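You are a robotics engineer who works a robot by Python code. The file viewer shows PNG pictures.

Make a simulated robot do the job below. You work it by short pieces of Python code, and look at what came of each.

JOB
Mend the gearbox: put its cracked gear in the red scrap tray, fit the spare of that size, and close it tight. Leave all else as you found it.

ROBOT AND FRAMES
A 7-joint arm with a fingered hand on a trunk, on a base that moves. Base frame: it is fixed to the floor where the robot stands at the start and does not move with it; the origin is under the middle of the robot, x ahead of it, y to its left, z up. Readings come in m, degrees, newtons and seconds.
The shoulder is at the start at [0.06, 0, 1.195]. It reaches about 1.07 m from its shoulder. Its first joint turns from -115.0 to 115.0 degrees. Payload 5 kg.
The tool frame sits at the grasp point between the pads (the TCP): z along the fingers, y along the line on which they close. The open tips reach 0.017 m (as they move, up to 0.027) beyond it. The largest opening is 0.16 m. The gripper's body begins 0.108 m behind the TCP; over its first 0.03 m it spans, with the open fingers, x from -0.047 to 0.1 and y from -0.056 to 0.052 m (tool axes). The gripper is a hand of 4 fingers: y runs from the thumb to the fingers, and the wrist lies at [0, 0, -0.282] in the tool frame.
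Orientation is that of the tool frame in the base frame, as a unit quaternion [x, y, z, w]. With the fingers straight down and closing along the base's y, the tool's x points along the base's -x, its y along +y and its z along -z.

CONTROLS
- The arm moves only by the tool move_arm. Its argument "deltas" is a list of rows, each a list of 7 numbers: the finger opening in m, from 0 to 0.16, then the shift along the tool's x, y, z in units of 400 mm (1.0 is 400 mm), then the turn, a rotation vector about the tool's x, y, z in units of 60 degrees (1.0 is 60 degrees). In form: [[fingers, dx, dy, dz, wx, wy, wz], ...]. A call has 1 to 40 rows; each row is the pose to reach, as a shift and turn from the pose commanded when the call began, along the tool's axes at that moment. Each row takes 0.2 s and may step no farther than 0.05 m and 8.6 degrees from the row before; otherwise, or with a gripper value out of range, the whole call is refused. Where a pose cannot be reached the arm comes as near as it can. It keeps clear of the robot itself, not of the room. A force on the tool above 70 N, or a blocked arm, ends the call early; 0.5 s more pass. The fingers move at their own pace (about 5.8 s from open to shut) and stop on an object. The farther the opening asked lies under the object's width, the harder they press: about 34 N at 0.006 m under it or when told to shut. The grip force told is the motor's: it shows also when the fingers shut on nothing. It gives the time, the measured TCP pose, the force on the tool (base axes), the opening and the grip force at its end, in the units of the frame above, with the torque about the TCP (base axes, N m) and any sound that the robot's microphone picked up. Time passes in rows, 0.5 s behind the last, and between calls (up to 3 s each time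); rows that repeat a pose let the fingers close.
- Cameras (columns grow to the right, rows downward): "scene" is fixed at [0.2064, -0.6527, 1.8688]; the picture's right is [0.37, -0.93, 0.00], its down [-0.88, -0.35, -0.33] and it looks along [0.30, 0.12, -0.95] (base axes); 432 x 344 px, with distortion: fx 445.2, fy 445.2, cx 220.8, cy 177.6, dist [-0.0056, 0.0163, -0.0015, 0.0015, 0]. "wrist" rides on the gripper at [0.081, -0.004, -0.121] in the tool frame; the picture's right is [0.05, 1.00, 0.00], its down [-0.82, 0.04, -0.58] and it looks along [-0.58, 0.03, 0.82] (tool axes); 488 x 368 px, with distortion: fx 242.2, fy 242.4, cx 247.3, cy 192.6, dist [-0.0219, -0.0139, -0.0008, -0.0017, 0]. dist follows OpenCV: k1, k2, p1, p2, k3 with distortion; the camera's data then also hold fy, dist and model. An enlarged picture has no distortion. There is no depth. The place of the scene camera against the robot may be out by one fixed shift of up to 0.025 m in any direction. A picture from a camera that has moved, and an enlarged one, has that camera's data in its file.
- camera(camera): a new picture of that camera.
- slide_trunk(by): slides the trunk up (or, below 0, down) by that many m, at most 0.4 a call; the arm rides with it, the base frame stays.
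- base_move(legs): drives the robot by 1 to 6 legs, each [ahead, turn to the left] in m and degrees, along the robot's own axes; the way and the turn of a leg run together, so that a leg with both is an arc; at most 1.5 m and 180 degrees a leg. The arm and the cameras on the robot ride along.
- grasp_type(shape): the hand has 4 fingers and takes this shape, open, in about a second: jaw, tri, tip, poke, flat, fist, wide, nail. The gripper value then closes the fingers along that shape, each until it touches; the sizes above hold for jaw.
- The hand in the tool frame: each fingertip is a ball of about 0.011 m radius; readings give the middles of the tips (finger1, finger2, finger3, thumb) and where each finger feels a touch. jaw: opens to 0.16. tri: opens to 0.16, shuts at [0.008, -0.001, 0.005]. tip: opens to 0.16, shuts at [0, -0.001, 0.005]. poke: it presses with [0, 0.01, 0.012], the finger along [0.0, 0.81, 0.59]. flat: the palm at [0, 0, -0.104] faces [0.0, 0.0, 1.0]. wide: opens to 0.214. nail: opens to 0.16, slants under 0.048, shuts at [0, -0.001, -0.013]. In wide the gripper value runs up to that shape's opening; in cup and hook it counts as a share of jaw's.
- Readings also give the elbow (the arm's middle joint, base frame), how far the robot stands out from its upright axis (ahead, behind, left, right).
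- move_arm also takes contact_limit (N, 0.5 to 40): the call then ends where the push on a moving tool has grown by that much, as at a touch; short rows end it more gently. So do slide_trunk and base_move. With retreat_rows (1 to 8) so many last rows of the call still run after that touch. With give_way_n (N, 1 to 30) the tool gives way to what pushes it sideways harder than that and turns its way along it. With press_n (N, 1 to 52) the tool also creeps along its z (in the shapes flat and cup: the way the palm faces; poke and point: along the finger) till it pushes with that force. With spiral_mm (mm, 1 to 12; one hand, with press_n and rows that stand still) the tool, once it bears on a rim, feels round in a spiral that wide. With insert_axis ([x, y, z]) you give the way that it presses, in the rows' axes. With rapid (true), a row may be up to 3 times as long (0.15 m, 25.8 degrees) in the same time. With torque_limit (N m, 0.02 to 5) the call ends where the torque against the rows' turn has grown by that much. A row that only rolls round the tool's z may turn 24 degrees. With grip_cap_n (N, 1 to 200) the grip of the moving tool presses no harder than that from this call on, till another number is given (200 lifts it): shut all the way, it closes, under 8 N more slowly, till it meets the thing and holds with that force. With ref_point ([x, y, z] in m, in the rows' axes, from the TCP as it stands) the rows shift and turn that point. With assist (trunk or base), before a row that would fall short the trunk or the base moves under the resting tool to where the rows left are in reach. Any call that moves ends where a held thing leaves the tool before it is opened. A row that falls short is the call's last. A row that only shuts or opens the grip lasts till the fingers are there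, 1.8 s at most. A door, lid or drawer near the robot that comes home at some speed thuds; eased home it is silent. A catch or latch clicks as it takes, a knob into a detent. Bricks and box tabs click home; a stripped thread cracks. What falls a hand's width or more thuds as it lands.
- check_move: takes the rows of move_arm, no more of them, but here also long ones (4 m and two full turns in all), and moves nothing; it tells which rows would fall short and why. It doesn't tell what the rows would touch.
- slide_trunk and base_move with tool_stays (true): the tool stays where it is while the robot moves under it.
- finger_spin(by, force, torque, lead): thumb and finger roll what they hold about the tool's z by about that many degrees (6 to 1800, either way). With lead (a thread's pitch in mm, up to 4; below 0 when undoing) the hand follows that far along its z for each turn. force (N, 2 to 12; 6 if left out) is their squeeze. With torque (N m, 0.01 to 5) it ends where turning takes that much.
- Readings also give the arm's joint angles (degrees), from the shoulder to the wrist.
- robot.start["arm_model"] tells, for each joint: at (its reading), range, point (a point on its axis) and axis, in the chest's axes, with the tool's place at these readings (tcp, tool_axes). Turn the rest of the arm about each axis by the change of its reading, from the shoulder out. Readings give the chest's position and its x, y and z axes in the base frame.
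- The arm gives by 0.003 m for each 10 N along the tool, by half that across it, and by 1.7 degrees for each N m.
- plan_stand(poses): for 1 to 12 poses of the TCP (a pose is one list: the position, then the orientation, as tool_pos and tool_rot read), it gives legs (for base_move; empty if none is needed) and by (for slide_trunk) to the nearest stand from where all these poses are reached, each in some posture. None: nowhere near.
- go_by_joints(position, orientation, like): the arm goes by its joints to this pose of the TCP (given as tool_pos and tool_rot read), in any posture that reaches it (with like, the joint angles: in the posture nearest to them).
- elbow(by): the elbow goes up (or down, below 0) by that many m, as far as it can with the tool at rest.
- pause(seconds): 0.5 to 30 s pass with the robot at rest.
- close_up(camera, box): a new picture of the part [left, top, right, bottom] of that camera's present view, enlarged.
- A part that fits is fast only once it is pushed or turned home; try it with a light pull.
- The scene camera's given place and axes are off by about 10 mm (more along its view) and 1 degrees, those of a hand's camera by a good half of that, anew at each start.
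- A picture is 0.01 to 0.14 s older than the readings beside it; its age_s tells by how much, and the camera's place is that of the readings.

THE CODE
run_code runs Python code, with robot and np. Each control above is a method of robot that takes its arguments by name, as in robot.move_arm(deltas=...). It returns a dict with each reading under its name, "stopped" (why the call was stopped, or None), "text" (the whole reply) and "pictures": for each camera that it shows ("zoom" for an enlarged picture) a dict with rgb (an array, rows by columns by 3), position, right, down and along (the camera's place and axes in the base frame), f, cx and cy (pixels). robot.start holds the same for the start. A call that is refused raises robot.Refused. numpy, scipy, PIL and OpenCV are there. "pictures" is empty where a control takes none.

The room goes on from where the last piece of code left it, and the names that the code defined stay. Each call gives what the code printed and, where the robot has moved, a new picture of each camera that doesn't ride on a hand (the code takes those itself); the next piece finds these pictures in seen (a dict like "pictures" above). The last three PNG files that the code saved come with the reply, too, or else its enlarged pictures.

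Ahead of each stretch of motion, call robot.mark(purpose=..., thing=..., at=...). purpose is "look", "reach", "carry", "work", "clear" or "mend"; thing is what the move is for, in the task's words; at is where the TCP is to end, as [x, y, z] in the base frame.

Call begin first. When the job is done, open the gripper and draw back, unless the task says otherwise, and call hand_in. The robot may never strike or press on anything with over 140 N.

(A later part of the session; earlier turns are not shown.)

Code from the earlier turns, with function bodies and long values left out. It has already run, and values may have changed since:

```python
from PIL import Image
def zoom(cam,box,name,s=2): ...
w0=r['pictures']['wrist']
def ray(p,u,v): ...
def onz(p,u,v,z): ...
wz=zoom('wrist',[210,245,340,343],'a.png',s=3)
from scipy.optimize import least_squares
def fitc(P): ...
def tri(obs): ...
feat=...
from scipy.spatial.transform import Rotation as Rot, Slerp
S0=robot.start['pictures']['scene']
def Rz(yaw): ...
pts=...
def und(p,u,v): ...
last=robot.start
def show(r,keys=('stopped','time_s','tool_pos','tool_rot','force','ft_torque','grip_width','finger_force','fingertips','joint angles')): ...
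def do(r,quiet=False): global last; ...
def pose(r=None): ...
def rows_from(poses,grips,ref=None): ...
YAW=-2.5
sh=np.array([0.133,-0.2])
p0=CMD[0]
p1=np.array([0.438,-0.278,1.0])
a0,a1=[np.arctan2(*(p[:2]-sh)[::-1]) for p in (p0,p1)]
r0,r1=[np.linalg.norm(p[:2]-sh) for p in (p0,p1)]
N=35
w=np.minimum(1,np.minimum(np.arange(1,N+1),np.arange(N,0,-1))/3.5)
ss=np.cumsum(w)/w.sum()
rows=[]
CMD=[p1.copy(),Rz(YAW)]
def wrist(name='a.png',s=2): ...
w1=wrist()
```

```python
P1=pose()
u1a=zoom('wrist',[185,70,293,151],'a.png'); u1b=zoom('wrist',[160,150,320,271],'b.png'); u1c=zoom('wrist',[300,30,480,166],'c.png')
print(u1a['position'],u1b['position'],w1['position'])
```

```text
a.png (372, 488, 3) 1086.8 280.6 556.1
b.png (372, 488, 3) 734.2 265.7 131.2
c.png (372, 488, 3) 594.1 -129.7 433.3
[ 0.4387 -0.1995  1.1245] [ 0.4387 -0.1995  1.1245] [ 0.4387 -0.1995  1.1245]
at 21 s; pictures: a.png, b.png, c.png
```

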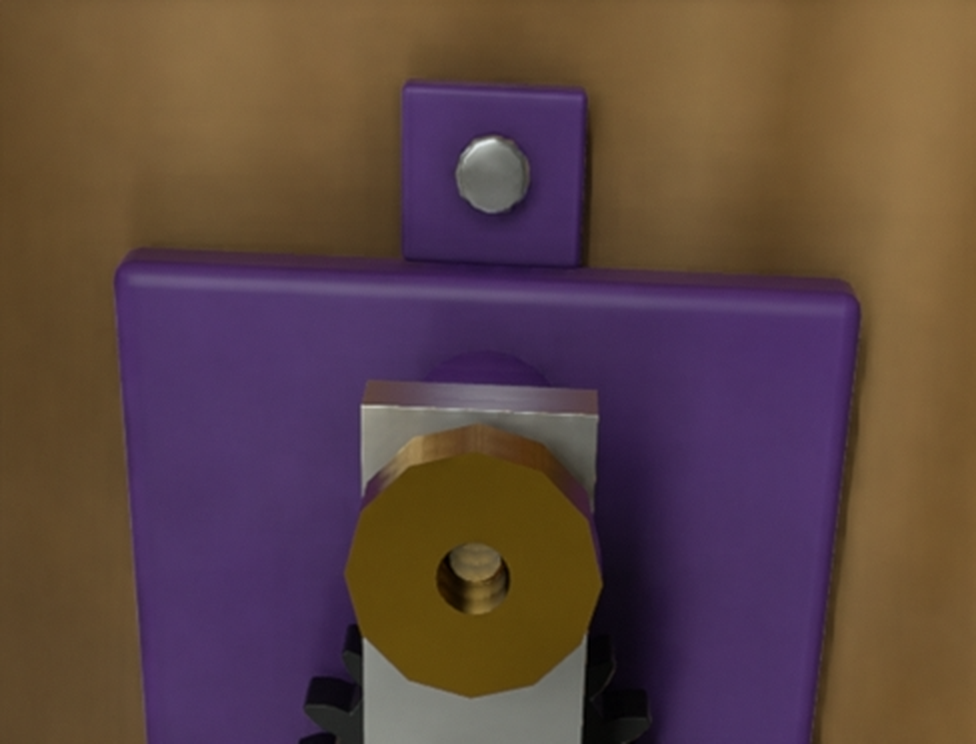

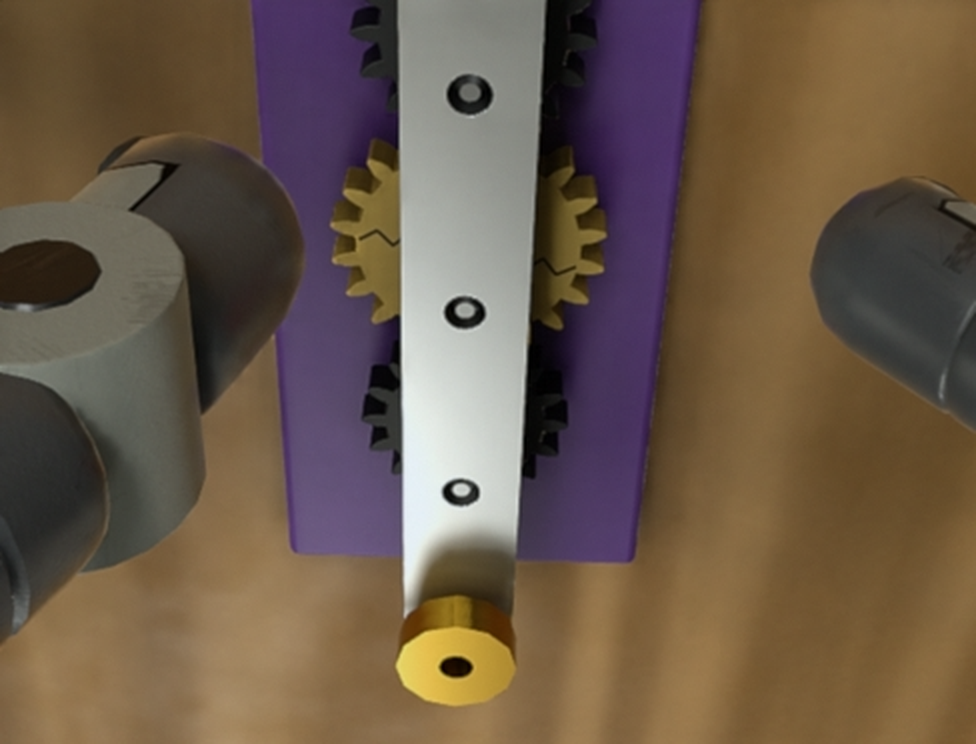

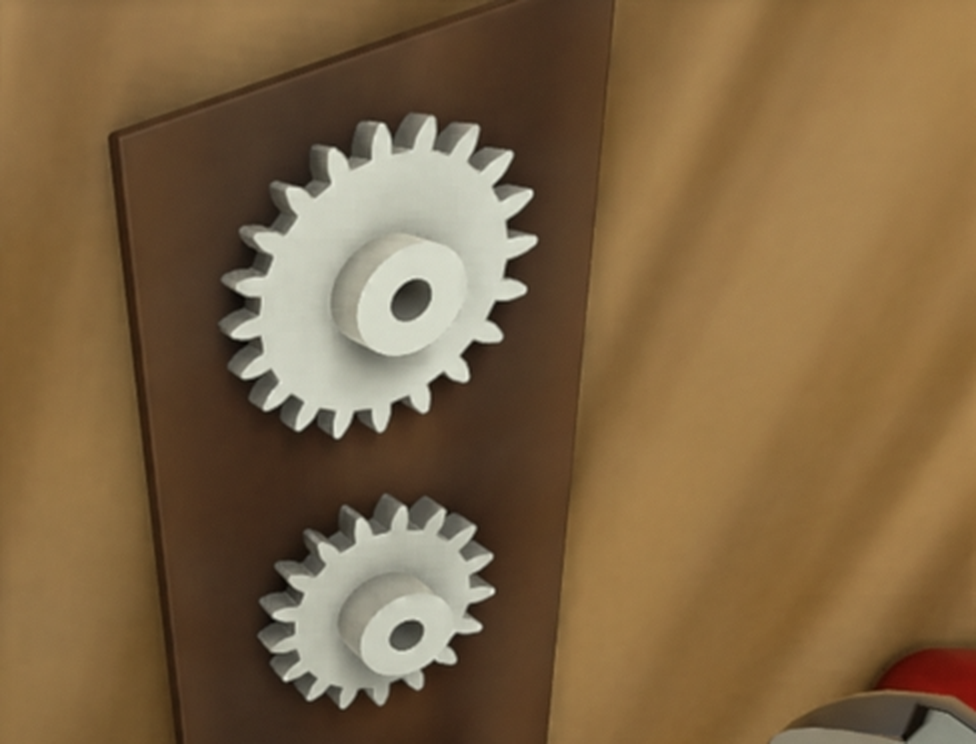

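```python
new={'nutL':(u1a,473/2,578/2),'nutR':(u1b,456/2,666/2),'hL':(u1b,470/2,94/2),'hM':(u1b,465/2,312/2),'hR':(u1b,461/2,492/2),'sp20':(u1c,411/2,300/2),'sp17':(u1c,406/2,635/2),'boardNL':(u1c,118/2,137/2)}
for k,o in new.items():
    feat[k].append(o); print(k,*tri(feat[k][1:]),'|',*tri([feat[k][0],o]))
```

```text
nutL [ 0.4284 -0.2857  0.8904] [0.0049, 0.0049] | [ 0.4348 -0.2948  0.8835] [0.0047, 0.0047]
nutR [ 0.4222 -0.4789  0.8892] [0.0033, 0.0033] | [ 0.4261 -0.4947  0.8812] [0.0033, 0.0033]
hL [ 0.427  -0.3297  0.8755] [0.0047, 0.0047] | [ 0.4329 -0.3403  0.8678] [0.0043, 0.0043]
hM [ 0.4253 -0.3821  0.8754] [0.0043, 0.0043] | [ 0.4305 -0.3948  0.8668] [0.0039, 0.0039]
hR [ 0.4236 -0.4345  0.8752] [0.0039, 0.0039] | [ 0.4281 -0.4491  0.8665] [0.0035, 0.0035]
sp20 [ 0.5735 -0.2388  0.8613] [0.0049, 0.0049] | [ 0.5924 -0.2459  0.8395] [0.0038, 0.0038]
sp17 [ 0.5961 -0.3119  0.8619] [0.0041, 0.0041] | [ 0.6149 -0.3242  0.8424] [0.0032, 0.0032]
boardNL [ 0.5159 -0.2117  0.836 ] [0.0055, 0.0055] | [ 0.5287 -0.2179  0.8194] [0.0051, 0.0051]
at 21 s; pictures: none, as the robot has not moved
```

```python
def path(P,step=0.035,blend=0.03,ramp=2.0):
    P=[np.array(p,float) for p in P]; Q=[P[0]]
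    for i in range(1,len(P)-1):
        a,b,c=P[i-1],P[i],P[i+1]; la,lc=np.linalg.norm(b-a),np.linalg.norm(c-b)
        A=b+(a-b)*min(blend,la*0.45)/la; C=b+(c-b)*min(blend,lc*0.45)/lc
        Q+=[(1-t)**2*A+2*t*(1-t)*b+t*t*C for t in np.linspace(0,1,9)]
    Q.append(P[-1]); Q=np.array(Q); L=np.r_[0,np.cumsum(np.linalg.norm(np.diff(Q,axis=0),axis=1))]
    N=1
    while True:
        w=np.minimum(1,np.minimum(np.arange(1,N+1),np.arange(N,0,-1))/(ramp+1))
        if L[-1]/w.sum()<=step: break
        N+=1
    s=np.cumsum(w)/w.sum()
    return np.array([np.interp(s*L[-1],L,Q[:,k]) for k in range(3)]).T,s
def go(*wps,grip,yaw=None,step=0.035,blend=0.03,hold=0,quiet=False,check=False,ramp=2.0,**kw):
    p0,R0=pose(); R1=Rz(YAW if yaw is None else yaw)
    Q,s=path([p0,*wps],step,blend,ramp); rv=(R0.inv()*R1).as_rotvec()
    poses=[(q,R0*Rot.from_rotvec(rv*t)) for q,t in zip(Q,s)]; poses+=[poses[-1]]*hold
    rows=rows_from(poses,grip,(p0,R0))
    if check: return robot.check_move(deltas=rows)['text']
    r=robot.move_arm(deltas=rows,**kw); do(r,True)
    if not quiet: brief(r)
    return r
def brief(r):
    skip=('elbow','trunk travel','robot x','stands out','chest','shape')
    print('\n'.join(l for l in r['text'].split('\n') if not l.startswith(skip)),'\nstopped:',r['stopped'],'\n')
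r=go([0.431,-0.289,0.925],grip=0.056)
P2=pose(); w2=wrist('d.png')
u2a=zoom('wrist',[195,115,303,196],'a.png'); u2b=zoom('wrist',[160,185,330,313],'b.png'); u2c=zoom('wrist',[328,20,488,141],'c.png')
```

```text
time_s: 22.2
tool_pos: [0.4322, -0.2886, 0.9253]
tool_rot: [0.723, 0.691, -0.002, 0.0]
force: [0.1, -0.4, 0.4]
ft_torque: [0.04, -0.04, 0.05]
grip_width: 0.055
finger_force: 0.0
fingertips: [[0.0296, 0.1218, -0.0119], [0.0004, 0.0391, 0.006], [-0.0301, 0.1227, -0.0132], [0.0, -0.0399, 0.0042]]
joint angles: [-16.4, 15.7, 24.6, 144.6, -24.6, 25.8, -3.0]
joints allow a turn about the tool's z of: [260.0, -200.0] 
stopped: None 

a.png (372, 488, 3) 1090.5 235.8 353.5
b.png (372, 488, 3) 687.3 249.8 23.9
c.png (372, 488, 3) 645.0 -216.2 505.9
at 22 s; pictures: scene, a.png, b.png, c.png
```

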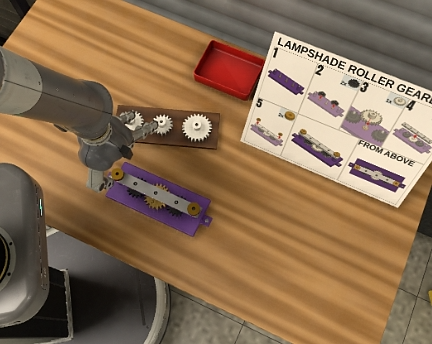

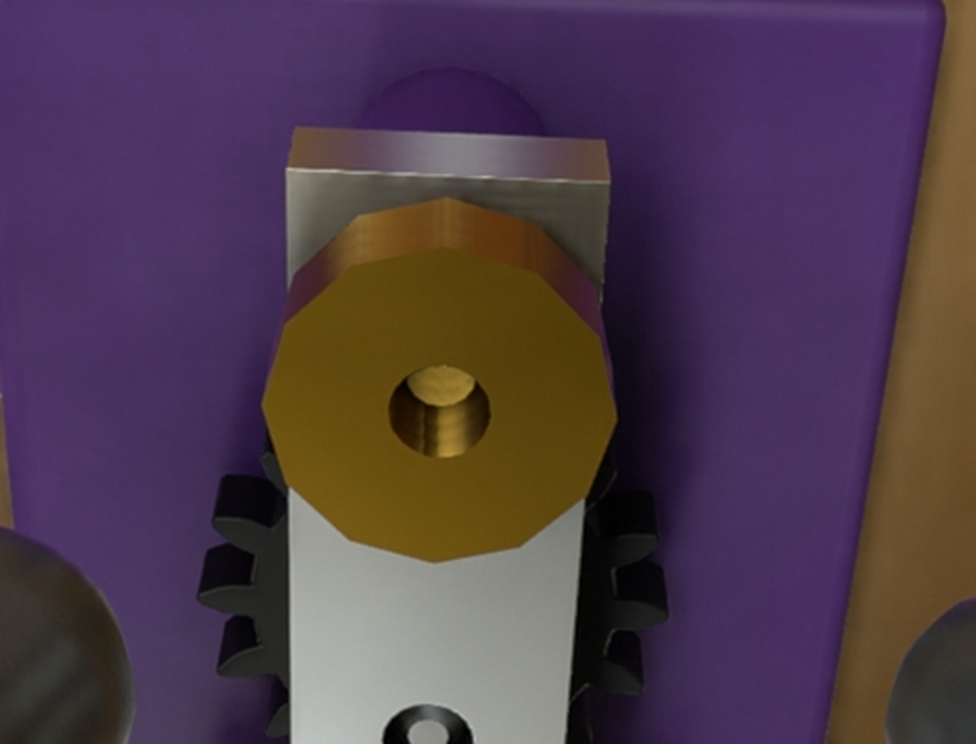

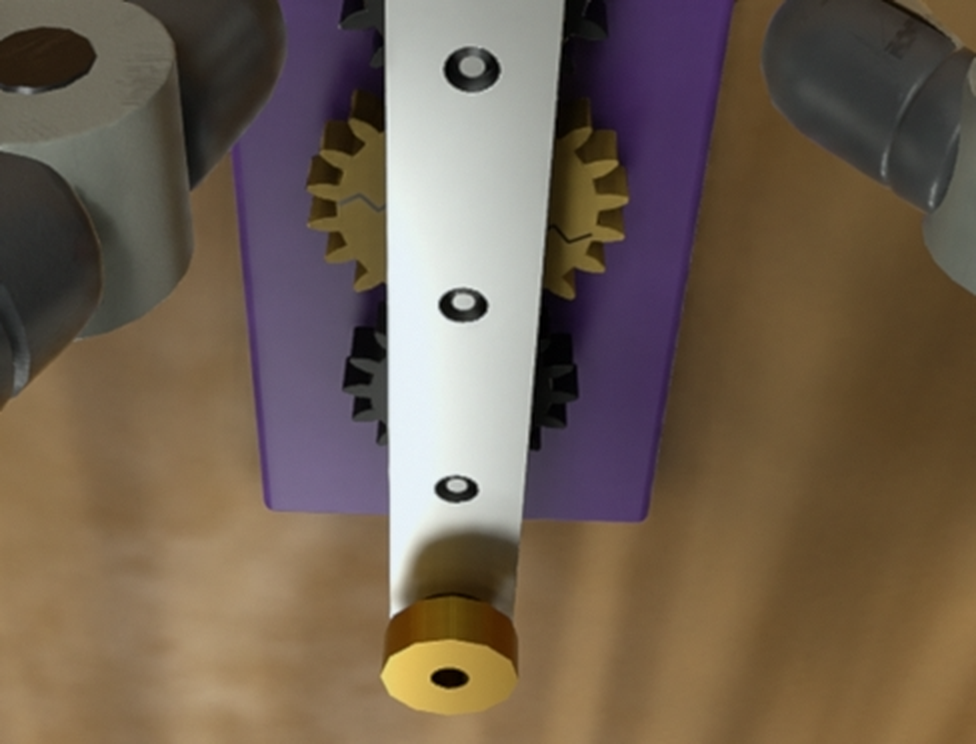

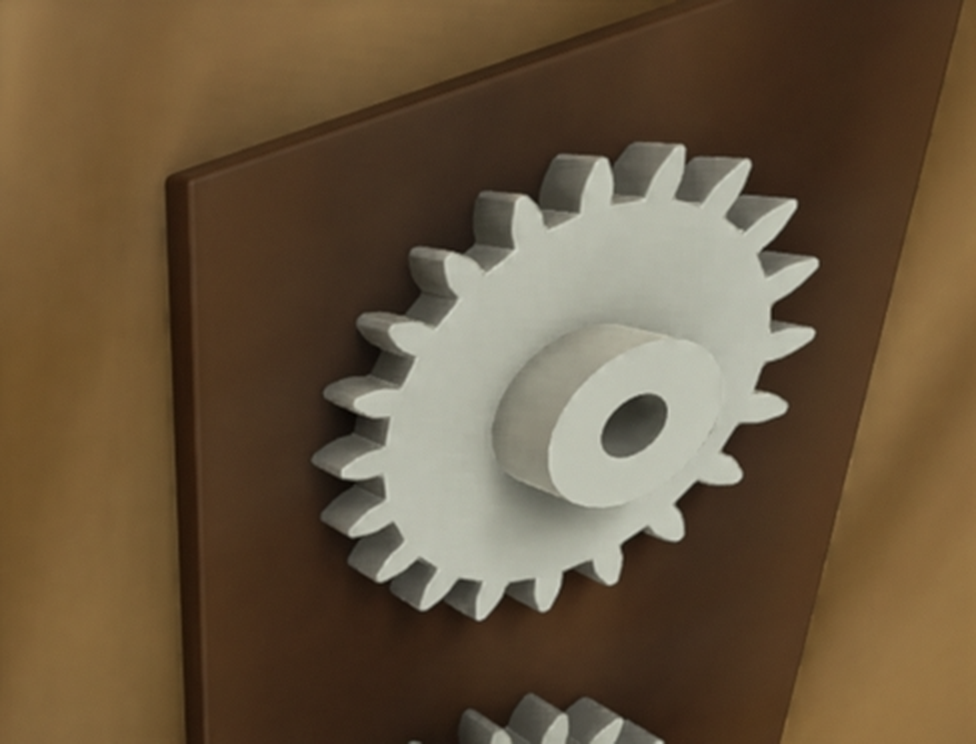

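```python
new={'nutL':(u2a,439.5/2,411/2),'nutR':(u2b,449.5/2,678/2),'hL':(u2b,472/2,69/2),'hM':(u2b,463.5/2,305/2),'hR':(u2b,456.5/2,489/2),'sp20':(u2c,634.5/2,426/2),'boardNL':(u2c,188/2,181/2)}
for k,o in new.items():
    feat[k].append(o); print(k,*tri(feat[k][2:]))
ft1=zoom('wrist',[145,155,227,217],'a.png'); ft2=zoom('wrist',[275,160,357,222],'b.png'); fs=zoom('scene',[70,105,170,200],'c.png')
```

```text
nutL [ 0.4298 -0.2999  0.8658] [0.0, 0.0]
nutR [ 0.4223 -0.5012  0.8747] [0.0002, 0.0002]
hL [ 0.4282 -0.3465  0.8534] [0.0001, 0.0001]
hM [ 0.4262 -0.4012  0.8564] [0.0001, 0.0001]
hR [ 0.424  -0.4563  0.8576] [0.0002, 0.0002]
sp20 [ 0.5868 -0.2455  0.8422] [0.0006, 0.0006]
boardNL [ 0.5237 -0.217   0.8181] [0.0006, 0.0006]
a.png (372, 488, 3) 1437.2 608.5 225.0
b.png (372, 488, 3) 1426.0 -163.3 195.3
c.png (343, 432, 3) 1606.1 580.2 261.7
at 22 s; pictures: a.png, b.png, c.png
```

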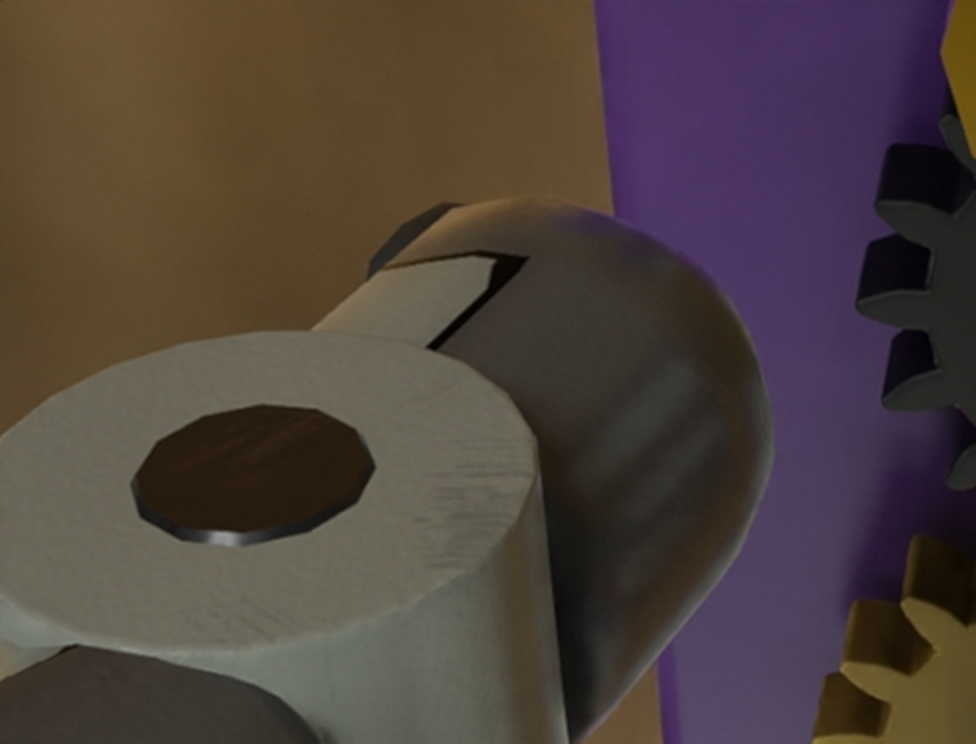

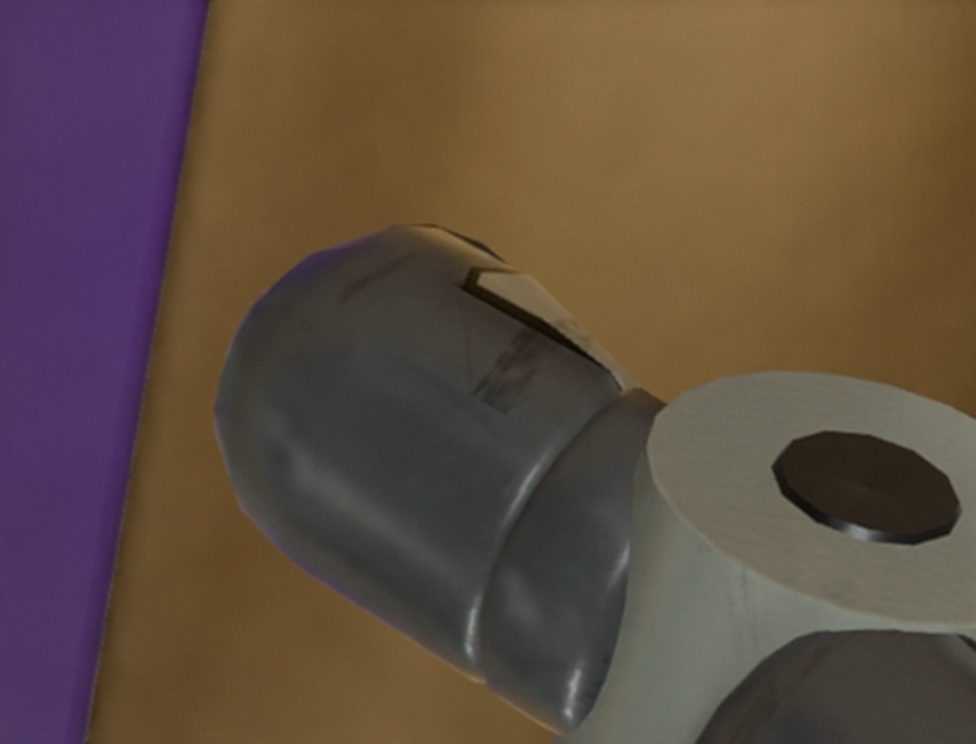

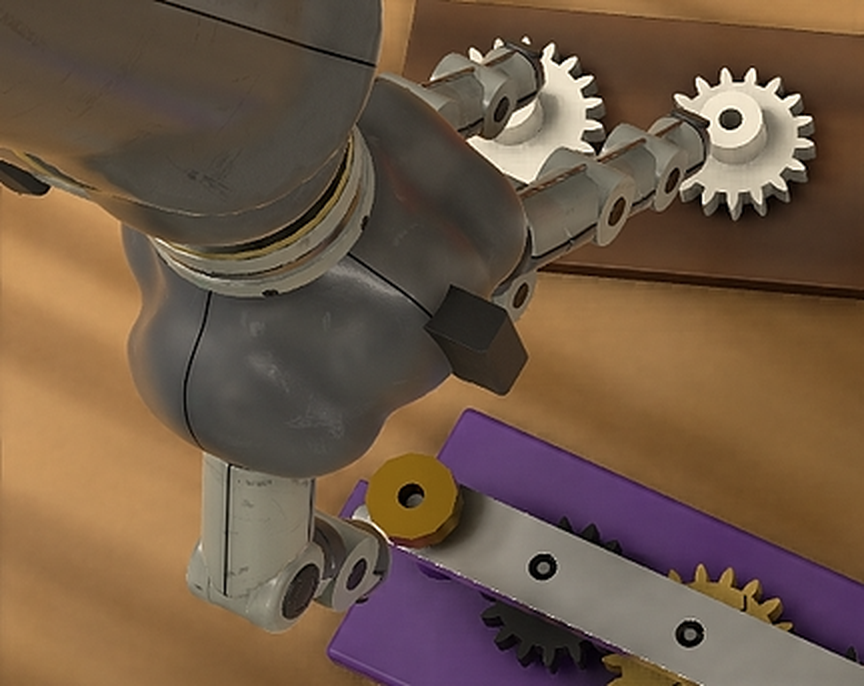

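```python
def camR(p): return np.c_[p['right'],p['down'],p['along']]
def key(p): return tuple(np.round(p['position'],4))
SK=key(S0)
def nrm(p,u,v): return np.array([(u-0.25-p['cx'])/p['f'],(v-0.25-p['cy'])/p['f'],1.0])
def incam(p,P,x): return camR(p).T@(P[0]+P[1].apply(x)-p['position'])
balls=[(incam(ft1,P2,[0.0,-0.0399,0.0042]),0,[nrm(ft1,u/2,v/2) for u,v in [(520,197),(590,208),(650,234),(700,270),(740,320),(765,385),(773,440),(765,490),(745,540)]]),
       (incam(ft2,P2,[0.0,0.0391,0.006]),1,[nrm(ft2,u/2,v/2) for u,v in [(400,226),(310,255),(255,302),(228,350),(214,415),(222,460),(240,506)]])]
for c,_,D in balls:
    D=np.array(D); D/=np.linalg.norm(D,axis=1)[:,None]; n=np.linalg.lstsq(D,np.ones(len(D)),rcond=None)[0]; ang=np.arccos(1/np.linalg.norm(n)); n/=np.linalg.norm(n)
    print(c,n*np.linalg.norm(c),np.sin(ang)*np.linalg.norm(c))
print(P2[1].inv().apply(ft1['position']-P2[0]),P1[1].inv().apply(w1['position']-P1[0]))
same=[('nutL','nutR'),('hL','hM'),('hM','hR'),('sp20','sp17'),('sp17','sp24'),('boardNL','boardNR'),('boardNL','boardFL'),('boardNL','boardFR'),('plateNL','plateNR')]
extra=[]  # (name, axis, value, sigma)
def BA():
    global HE,VIEW,X
    names=list(feat); views=sorted({key(o[0]) for k in names for o in feat[k]}); nv=len(views)
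    x0=np.r_[np.zeros(8+6*nv),np.concatenate([tri(feat[k])[0] for k in names])]
    def res(x):
        he=x[:6]; V=x[8:8+6*nv].reshape(-1,6); Xs=dict(zip(names,x[8+6*nv:].reshape(-1,3))); out=[he[:3]/0.004,he[3:]/np.radians(0.5),x[6:8]/0.0005]
        cams={}; Rh=Rot.from_rotvec(he[3:]).as_matrix(); RV=Rot.from_rotvec(V[:,3:]).as_matrix()
        for i,vk in enumerate(views):
            out.append(V[i]/(np.r_[[0.018]*3,[np.radians(1)]*3] if vk==SK else np.r_[[0.0005]*3,[np.radians(0.15)]*3]))
        for k in names:
            for p,u,v in feat[k]:
                i=views.index(key(p)); R=camR(p); t=p['position']
                if views[i]!=SK: t=t+R@he[:3]; R=R@Rh
                R=RV[i]@R; t=t+V[i,:3]; c=R.T@(Xs[k]-t)
                out.append((c[:2]/c[2]-nrm(p,u,v)[:2])*p['f']/(1.5 if k[:5] in('board','plate') else 0.5))
        for a,b in same: out.append([(Xs[a][2]-Xs[b][2])/0.0003])
        for n,ax,val,sg in extra: out.append([(Xs[n][ax]-val)/sg])
        for c,j,D in balls:
            cc=Rh.T@(c-he[:3]); D=np.array(D); D=D/np.linalg.norm(D,axis=1)[:,None]
            out.append((np.linalg.norm(np.cross(D,cc),axis=1)-([0.013,0.011][j]+x[6+j]))/0.0005)
        return np.concatenate([np.ravel(o) for o in out])
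    s=least_squares(res,x0,x_scale=0.001); C=np.sqrt(np.diag(np.linalg.inv(s.jac.T@s.jac)))
    HE=s.x[:6]; VIEW=dict(zip(views,s.x[8:8+6*nv].reshape(-1,6))); X=dict(zip(names,s.x[8+6*nv:].reshape(-1,3)))
    print('cost',2*s.cost,len(s.fun)-len(x0),'HE',HE[:3],np.degrees(HE[3:]),C[:3],'radii',s.x[6:8])
    for v in views: print(np.array(v),VIEW[v][:3],np.degrees(VIEW[v][3:]))
    for k,c in zip(names,C[8+6*nv:].reshape(-1,3)): print(k,X[k],c)
BA()
print(np.linalg.norm(X['hL']-X['hR'])/2,np.linalg.norm(X['nutL']-X['nutR']))
```

```text
[-0.0407 -0.0058  0.1472] [-0.0355 -0.0007  0.1487] 0.012274947282611566
[ 0.0382 -0.0036  0.1507] [0.0388 0.0013 0.1506] 0.009984748604528906
[ 0.0823 -0.0028 -0.1191] [ 0.0803 -0.0032 -0.1209]
cost 25.709634973908653 70 HE [-0.0026 -0.0049 -0.0083] [ 0.1152 -0.2421 -0.0555] [0.0006 0.0005 0.0016] radii [ 0.0001 -0.    ]
[-0.1044 -0.4675  1.2112] [-0.0001 -0.     -0.0001] [ 0.038   0.029  -0.0387]
[ 0.2064 -0.6527  1.8688] [-0.0127  0.017  -0.0013] [-0.3449 -0.271   0.6193]
[ 0.4335 -0.2059  1.0442] [-0.0002 -0.0004  0.0007] [-0.0464 -0.0143  0.0566]
[ 0.4387 -0.1995  1.1245] [ 0.0003  0.0004 -0.0007] [ 0.036   0.0533 -0.0029]
nutL [ 0.4267 -0.2837  0.8847] [0.0007 0.0008 0.0013]
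nutR [ 0.4188 -0.4825  0.8847] [0.0008 0.0007 0.0013]
hL [ 0.4249 -0.3291  0.8698] [0.0007 0.0008 0.0013]
hM [ 0.4227 -0.3832  0.8698] [0.0007 0.0007 0.0013]
hR [ 0.4205 -0.4372  0.8698] [0.0007 0.0007 0.0013]
sp20 [ 0.5788 -0.2351  0.8522] [0.001  0.0011 0.0016]
sp17 [ 0.6026 -0.3112  0.8522] [0.001  0.0011 0.0016]
sp24 [ 0.6293 -0.3969  0.8522] [0.0012 0.0011 0.0016]
boltR [ 0.4173 -0.5148  0.8268] [0.0009 0.0008 0.0014]
plateNR [ 0.3693 -0.4999  0.8303] [0.001  0.0009 0.0017]
plateNL [ 0.379  -0.2639  0.8303] [0.001  0.0011 0.0017]
boardNL [ 0.5181 -0.2074  0.8273] [0.001  0.0011 0.0019]
boardNR [ 0.5988 -0.4633  0.8273] [0.0014 0.0012 0.0019]
boardFL [ 0.6126 -0.1782  0.8273] [0.0014 0.0014 0.0019]
boardFR [ 0.6928 -0.4342  0.8273] [0.0017 0.0013 0.0019]
0.05405713173497859 0.19891008997476237
at 22 s; pictures: none, as the robot has not moved
```

```python
def cor(p):
    R=camR(p); t=np.array(p['position']); k=key(p)
    if k!=SK: t=t+R@HE[:3]; R=R@Rot.from_rotvec(HE[3:]).as_matrix()
    if k in VIEW: R=Rot.from_rotvec(VIEW[k][3:]).as_matrix()@R; t=t+VIEW[k][:3]
    return R,t
def proj(p,x,s=2):
    R,t=cor(p); c=(np.atleast_2d(x)-t)@R; return np.squeeze(np.c_[c[:,0]/c[:,2]*p['f']+p['cx']+.25,c[:,1]/c[:,2]*p['f']+p['cy']+.25]*s)
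def at(p,u,v,z,s=2):
    R,t=cor(p); d=R@nrm(p,u/s,v/s); return t+d*(z-t[2])/d[2]
def zof(p,u,v,xy,s=2):
    R,t=cor(p); d=R@nrm(p,u/s,v/s); k=(np.array(xy[:2])-t[:2])@d[:2]/(d[:2]@d[:2]); return t[2]+k*d[2]
from PIL import ImageDraw
def overlay(p,name,circles=(),dots=(),s=2):
    im=Image.fromarray(p['rgb']); im=im.resize((im.width*s,im.height*s),Image.LANCZOS); d=ImageDraw.Draw(im); R,t=cor(p)
    for c,r in circles:
        u,v=proj(p,c,s); rr=r/((c-t)@R[:,2])*p['f']*s; d.ellipse([u-rr,v-rr,u+rr,v+rr],outline=(0,255,0))
    for c in dots:
        u,v=proj(p,c,s); d.ellipse([u-1.5,v-1.5,u+1.5,v+1.5],fill=(255,0,0))
    im.save(name)
zn=X['nutL'][2]
V=[(447,248),(536,272),(599,338),(617,419),(588,495),(520,546),(434,562),(350,541),(287,484),(262,405),(285,325),(355,266)]
Pn=np.array([at(u2a,u,v,zn) for u,v in V]); print('nut',fitc(Pn),'bottom',zof(u2a,449,198,Pn[0]),zof(u2a,535,222,Pn[1]),zof(u2a,358,215,Pn[-1]))
a,b=at(u2a,287,169,X['hL'][2]),at(u2a,610,181,X['hL'][2]); print('bar',a,b,np.linalg.norm(a-b),zof(u2a,294,127,a),zof(u2a,606,140,b))
print('stud top',zof(u2a,441,373,X['nutL']))
f3=zoom('scene',[70,145,142,202],'a.png'); f4=zoom('scene',[105,100,177,157],'b.png')
C=[(P2[0]+P2[1].apply(t),r) for t,r in zip(last['fingertips'],(.011,.011,.011,.013))]
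overlay(f3,'a.png',C); overlay(f4,'b.png',C); u2d=zoom('wrist',[198,270,280,332],'c.png')
```

```text
nut [ 0.4267 -0.2838  0.0149] bottom 0.8743953178611069 0.8745663988992026 0.8744069720693852
bar [ 0.4134 -0.2684  0.8698] [ 0.4411 -0.2693  0.8698] 0.02775455901312703 0.8599469898798889 0.860213454887826
stud top 0.8775670609859476
a.png (343, 432, 3) 2661.9 903.5 195.6
b.png (343, 432, 3) 2664.9 694.0 465.2
c.png (372, 488, 3) 1423.0 292.2 -455.6
at 22 s; pictures: a.png, b.png, c.png
```

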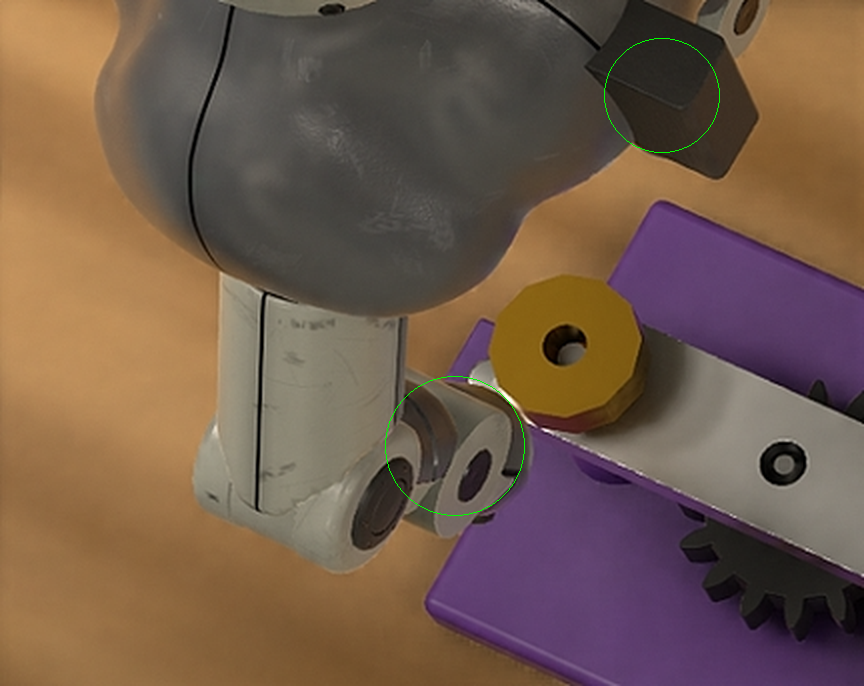

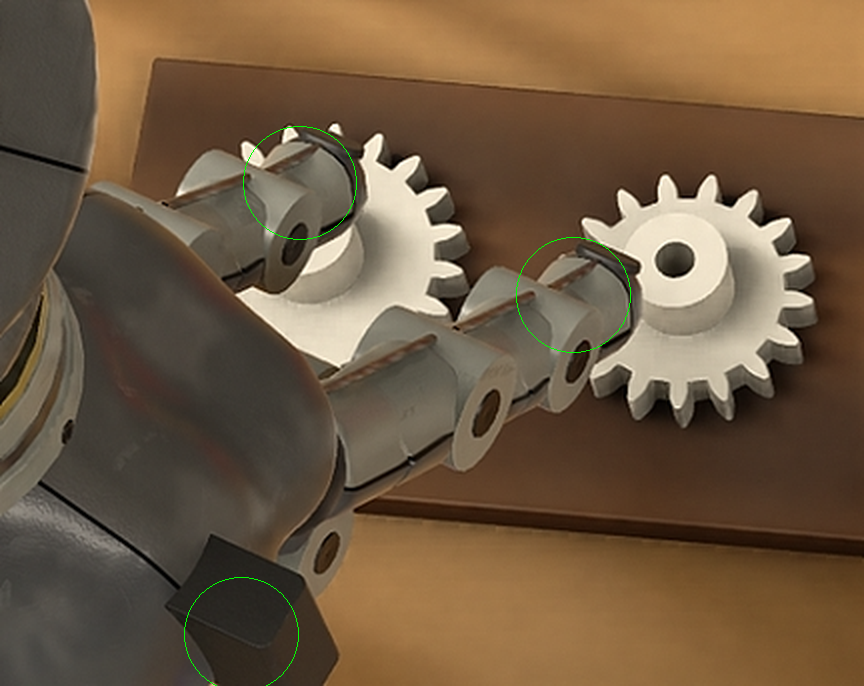

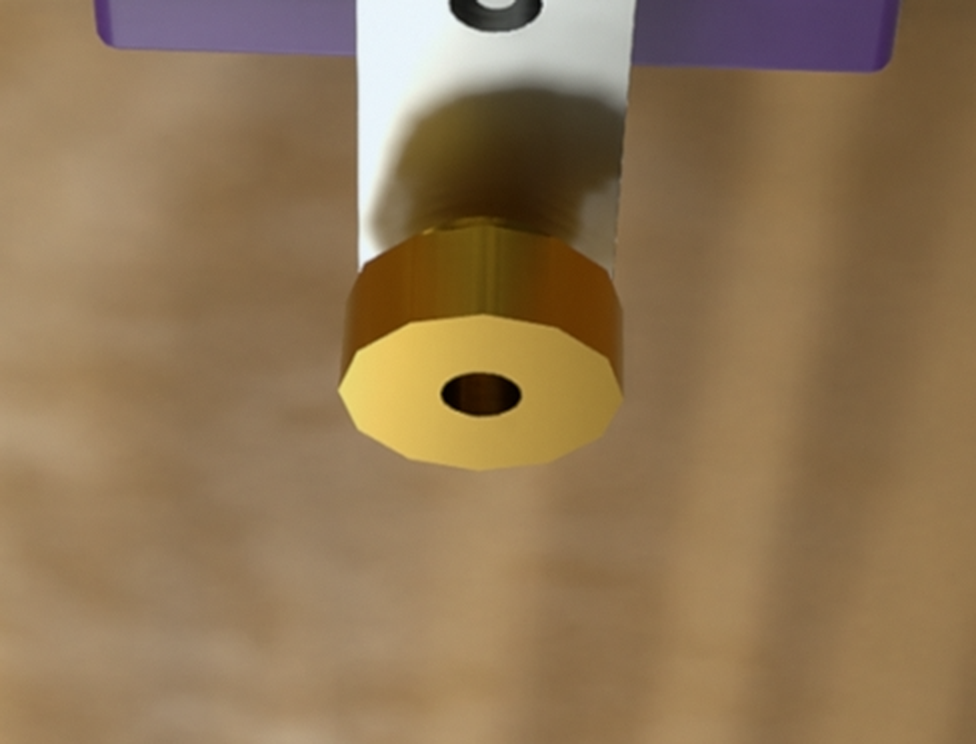

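```python
r=robot.camera(camera='wrist'); print(r['text']); print([k for k in r])
w=r['pictures']['wrist']; print(w['position'],w2['position'])
P0=pose(robot.start)
for ww,P in ((w0,P0),(w1,P1),(w2,P2)):
    print(P[1].inv().apply(ww['position']-P[0]),(P[1].inv()*Rot.from_matrix(camR(ww))).as_euler('xyz',degrees=True))
am=robot.start['arm_model']
def fk(r):
    p=np.array(am['tcp']); R=np.array(am['tool_axes']).T
    for i in range(6,-1,-1):
        Q=Rot.from_rotvec(np.array(am['axis'][i])*np.radians(r['joint angles'][i]-am['at'][i])).as_matrix(); c=np.array(am['point'][i]); p=c+Q@(p-c); R=Q@R
    A=np.array(r['chest axes']).T; return np.array(r['chest position'])+A@p,Rot.from_matrix(A@R)
print(fk(last)[0],fk(last)[1].as_quat(),last['tool_pos'],last['tool_rot'])
```

```text
taken
['stopped', 'text', 'taken', 'pictures']
[ 0.4335 -0.2059  1.0442] [ 0.4335 -0.2059  1.0442]
[ 0.0802 -0.0036 -0.1219] [-35.1111  -0.054   86.9553]
[ 0.0803 -0.0032 -0.1209] [-35.1612  -0.0015  87.0699]
[ 0.0823 -0.0028 -0.1191] [-35.3467  -0.1454  87.2446]
[ 0.4311 -0.2891  0.9251] [ 0.724   0.6897 -0.0034 -0.0006] [0.4322, -0.2886, 0.9253] [0.723, 0.691, -0.002, 0.0]
at 22 s; pictures: none, as the robot has not moved
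```

```python
MT=np.array([0.081,-0.0036,-0.121]); MR=Rot.from_euler('xyz',[-35.2,-0.07,87.09],degrees=True)
def campose(w):
    R=Rot.from_matrix(camR(w))*MR.inv(); return w['position']-R.apply(MT),R
def fuse(L,W=None):
    W=np.ones(len(L)) if W is None else np.array(W,float)
    return np.average([l[0] for l in L],axis=0,weights=W),Rot.concatenate([l[1] for l in L]).mean(weights=W)
def setcam(p,P):
    M=(P[1]*MR).as_matrix(); p['position']=P[0]+P[1].apply(MT); p['right'],p['down'],p['along']=M.T
r1={'joint angles':[-10.5, 2.2, 31.2, 142.2, -12.2, 41.4, -21.4],'chest position':[0.0994, -0.1506, 1.1946],'chest axes':[[0.5556, -0.8314, 0.0], [0.8314, 0.5556, -0.0002], [0.0002, 0.0001, 1.0]]}
def tilt(R,yaw=None): return np.degrees((R*Rz(YAW if yaw is None else yaw).inv()).as_rotvec())
for L in ([P1,fk(r1),campose(w1)],[P2,fk(last),campose(w2)]):
    for l in L: print(l[0],tilt(l[1]))
F0=fuse([P0,fk(robot.start),campose(w0)]); F1=fuse([P1,fk(r1),campose(w1)]); F2=fuse([P2,fk(last),campose(w2)])
setcam(wz,F0)
for p in (u1a,u1b,u1c): setcam(p,F1)
for p in (u2a,u2b,u2c,u2d,ft1,ft2): setcam(p,F2)
balls=[(MR.inv().apply(np.array(t)-MT),j,b[2]) for t,j,b in zip(([0.0,-0.0399,0.0042],[0.0,0.0391,0.006]),(0,1),balls)]
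BA()
C=[(F2[0]+F2[1].apply(t),r) for t,r in zip(last['fingertips'],(.011,.011,.011,.013))]
overlay(f3,'a.png',C); overlay(f4,'b.png',C)
```

```text
[ 0.439  -0.2795  1.0034] [ 0.1549 -0.3275 -0.0929]
[ 0.4388 -0.2804  1.003 ] [ 0.1828 -0.3165 -0.1597]
[ 0.4395 -0.2802  1.0032] [ 0.1941 -0.3958 -0.0728]
[ 0.4322 -0.2886  0.9253] [-0.1585  0.1655 -0.0929]
[ 0.4311 -0.2891  0.9251] [-0.2176  0.3236 -0.2792]
[ 0.4327 -0.2876  0.9236] [-0.3058  0.24   -0.2471]
cost 16.822889997202164 70 HE [-0.0022 -0.0069 -0.0074] [ 0.0265 -0.2176  0.0317] [0.0006 0.0005 0.0016] radii [0.0001 0.    ]
[-0.1052 -0.4673  1.2108] [-0. -0. -0.] [0.0142 0.013  0.0295]
[ 0.2064 -0.6527  1.8688] [-0.0128  0.0148 -0.0023] [-0.2095 -0.2396  0.5794]
[ 0.4327 -0.2069  1.0454] [ 0.     -0.0001  0.0003] [-0.0375 -0.0144 -0.0149]
[ 0.4385 -0.1993  1.1245] [ 0.      0.0001 -0.0003] [ 0.0111  0.0332 -0.0147]
nutL [ 0.4265 -0.2834  0.8834] [0.0007 0.0008 0.0013]
nutR [ 0.4184 -0.4824  0.8834] [0.0008 0.0007 0.0013]
hL [ 0.4247 -0.3288  0.8684] [0.0007 0.0008 0.0013]
hM [ 0.4224 -0.383   0.8684] [0.0007 0.0007 0.0013]
hR [ 0.4202 -0.437   0.8684] [0.0007 0.0007 0.0013]
sp20 [ 0.5786 -0.2349  0.8514] [0.001  0.0011 0.0016]
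sp17 [ 0.6023 -0.3111  0.8514] [0.001  0.0011 0.0016]
sp24 [ 0.6289 -0.397   0.8514] [0.0012 0.0011 0.0016]
boltR [ 0.4169 -0.5146  0.8253] [0.0009 0.0008 0.0014]
plateNR [ 0.3688 -0.4997  0.8288] [0.001  0.0009 0.0017]
plateNL [ 0.3788 -0.2633  0.8288] [0.001  0.0011 0.0017]
boardNL [ 0.518  -0.2072  0.8266] [0.001  0.0011 0.0018]
boardNR [ 0.5982 -0.4634  0.8266] [0.0014 0.0011 0.0019]
boardFL [ 0.6125 -0.178   0.8266] [0.0014 0.0014 0.0019]
boardFR [ 0.6922 -0.4343  0.8266] [0.0017 0.0013 0.0019]
at 22 s; pictures: a.png, b.png
```

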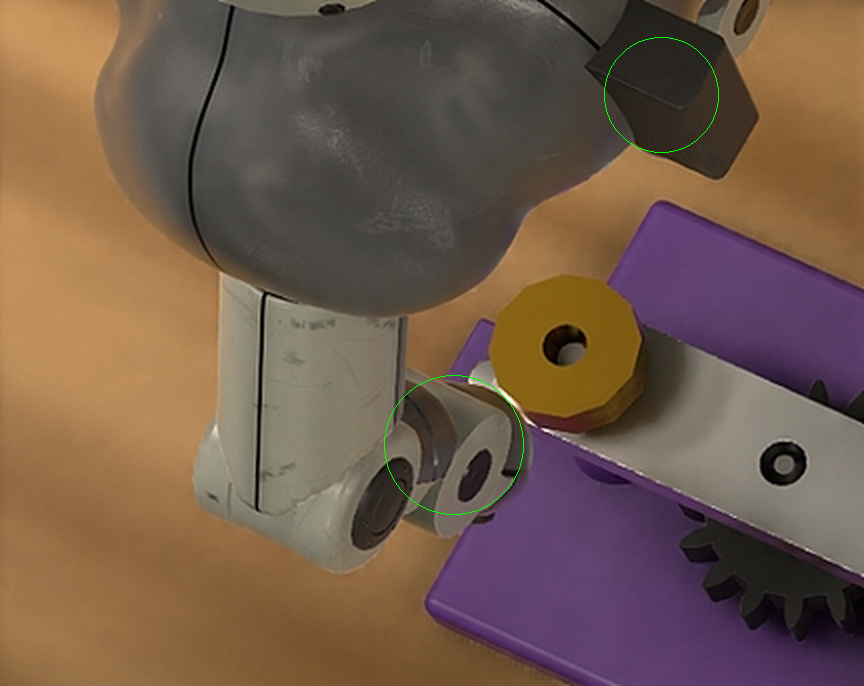

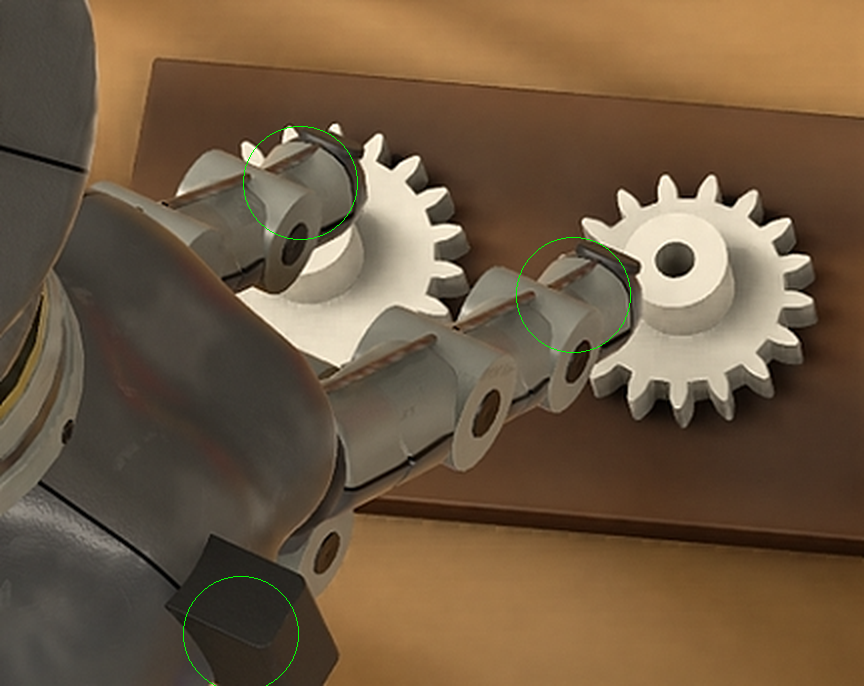

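```python
EST=F2
def meas(r): return fuse([pose(r),fk(r)])
def go(*wps,grip,yaw=None,step=0.035,blend=0.03,hold=0,quiet=False,check=False,ramp=2.0,R1=None,**kw):
    global EST
    p0,R0=EST; R1=R1 if R1 is not None else Rz(YAW if yaw is None else yaw)
    Q,s=path([p0,*wps],step,blend,ramp); rv=(R0.inv()*R1).as_rotvec()
    poses=[(q,R0*Rot.from_rotvec(rv*t)) for q,t in zip(Q,s)]; poses+=[poses[-1]]*hold
    g=[grip(q) for q,_ in poses] if callable(grip) else grip
    rows=rows_from(poses,g,(p0,R0))
    if check: return robot.check_move(deltas=rows)['text']
    r=robot.move_arm(deltas=rows,**kw); do(r,True); m=meas(r)
    EST=fuse([poses[-1],m],[2,1]) if (r['stopped'] is None and np.linalg.norm(m[0]-poses[-1][0])<0.0025) else m
    if not quiet: brief(r)
    return r
def brief(r):
    skip=('elbow','trunk travel','robot x','stands out','chest','shape','tool_rot','joints allow')
    print('\n'.join(l for l in r['text'].split('\n') if not l.startswith(skip)),'\nstopped:',r['stopped'],'\nfk',fk(r)[0],'tilt',tilt(meas(r)[1]),'EST',EST[0],'\n')
def wzoom(box,name,s=2):
    z=zoom('wrist',box,name,s); P=fuse([pose(last),fk(last),campose(z)]); setcam(z,P); z['P']=P; return z
r=go([0.4267,-0.283,0.905],[0.4267,-0.283,0.8845],grip=0.044,step=0.012)
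u3a=wzoom([175,135,325,248],'a.png'); u3b=wzoom([170,225,330,346],'b.png'); f5=zoom('scene',[80,145,152,202],'c.png'); print(u3a['P'][0])
```

```text
time_s: 23.8
tool_pos: [0.427, -0.2834, 0.8821]
force: [0.7, -0.1, -0.4]
ft_torque: [-0.03, 0.0, 0.01]
grip_width: 0.0434
finger_force: 0.1
fingertips: [[0.0305, 0.1228, -0.0123], [0.0005, 0.0331, 0.0058], [-0.03, 0.1216, -0.0122], [-0.0005, -0.0339, 0.0031]]
joint angles: [-24.5, 22.5, 16.3, 145.8, -30.7, 15.8, 7.7] 
stopped: None 
fk [ 0.4259 -0.2842  0.8827] tilt [-0.01   -0.2029  0.2772] EST [ 0.4266 -0.2833  0.8838] 

a.png (372, 488, 3) 784.7 234.6 189.4
b.png (372, 488, 3) 726.4 234.6 -96.7
c.png (343, 432, 3) 2661.9 843.6 195.6
[ 0.4268 -0.2839  0.8822]
at 24 s; pictures: scene, a.png, b.png, c.png
```

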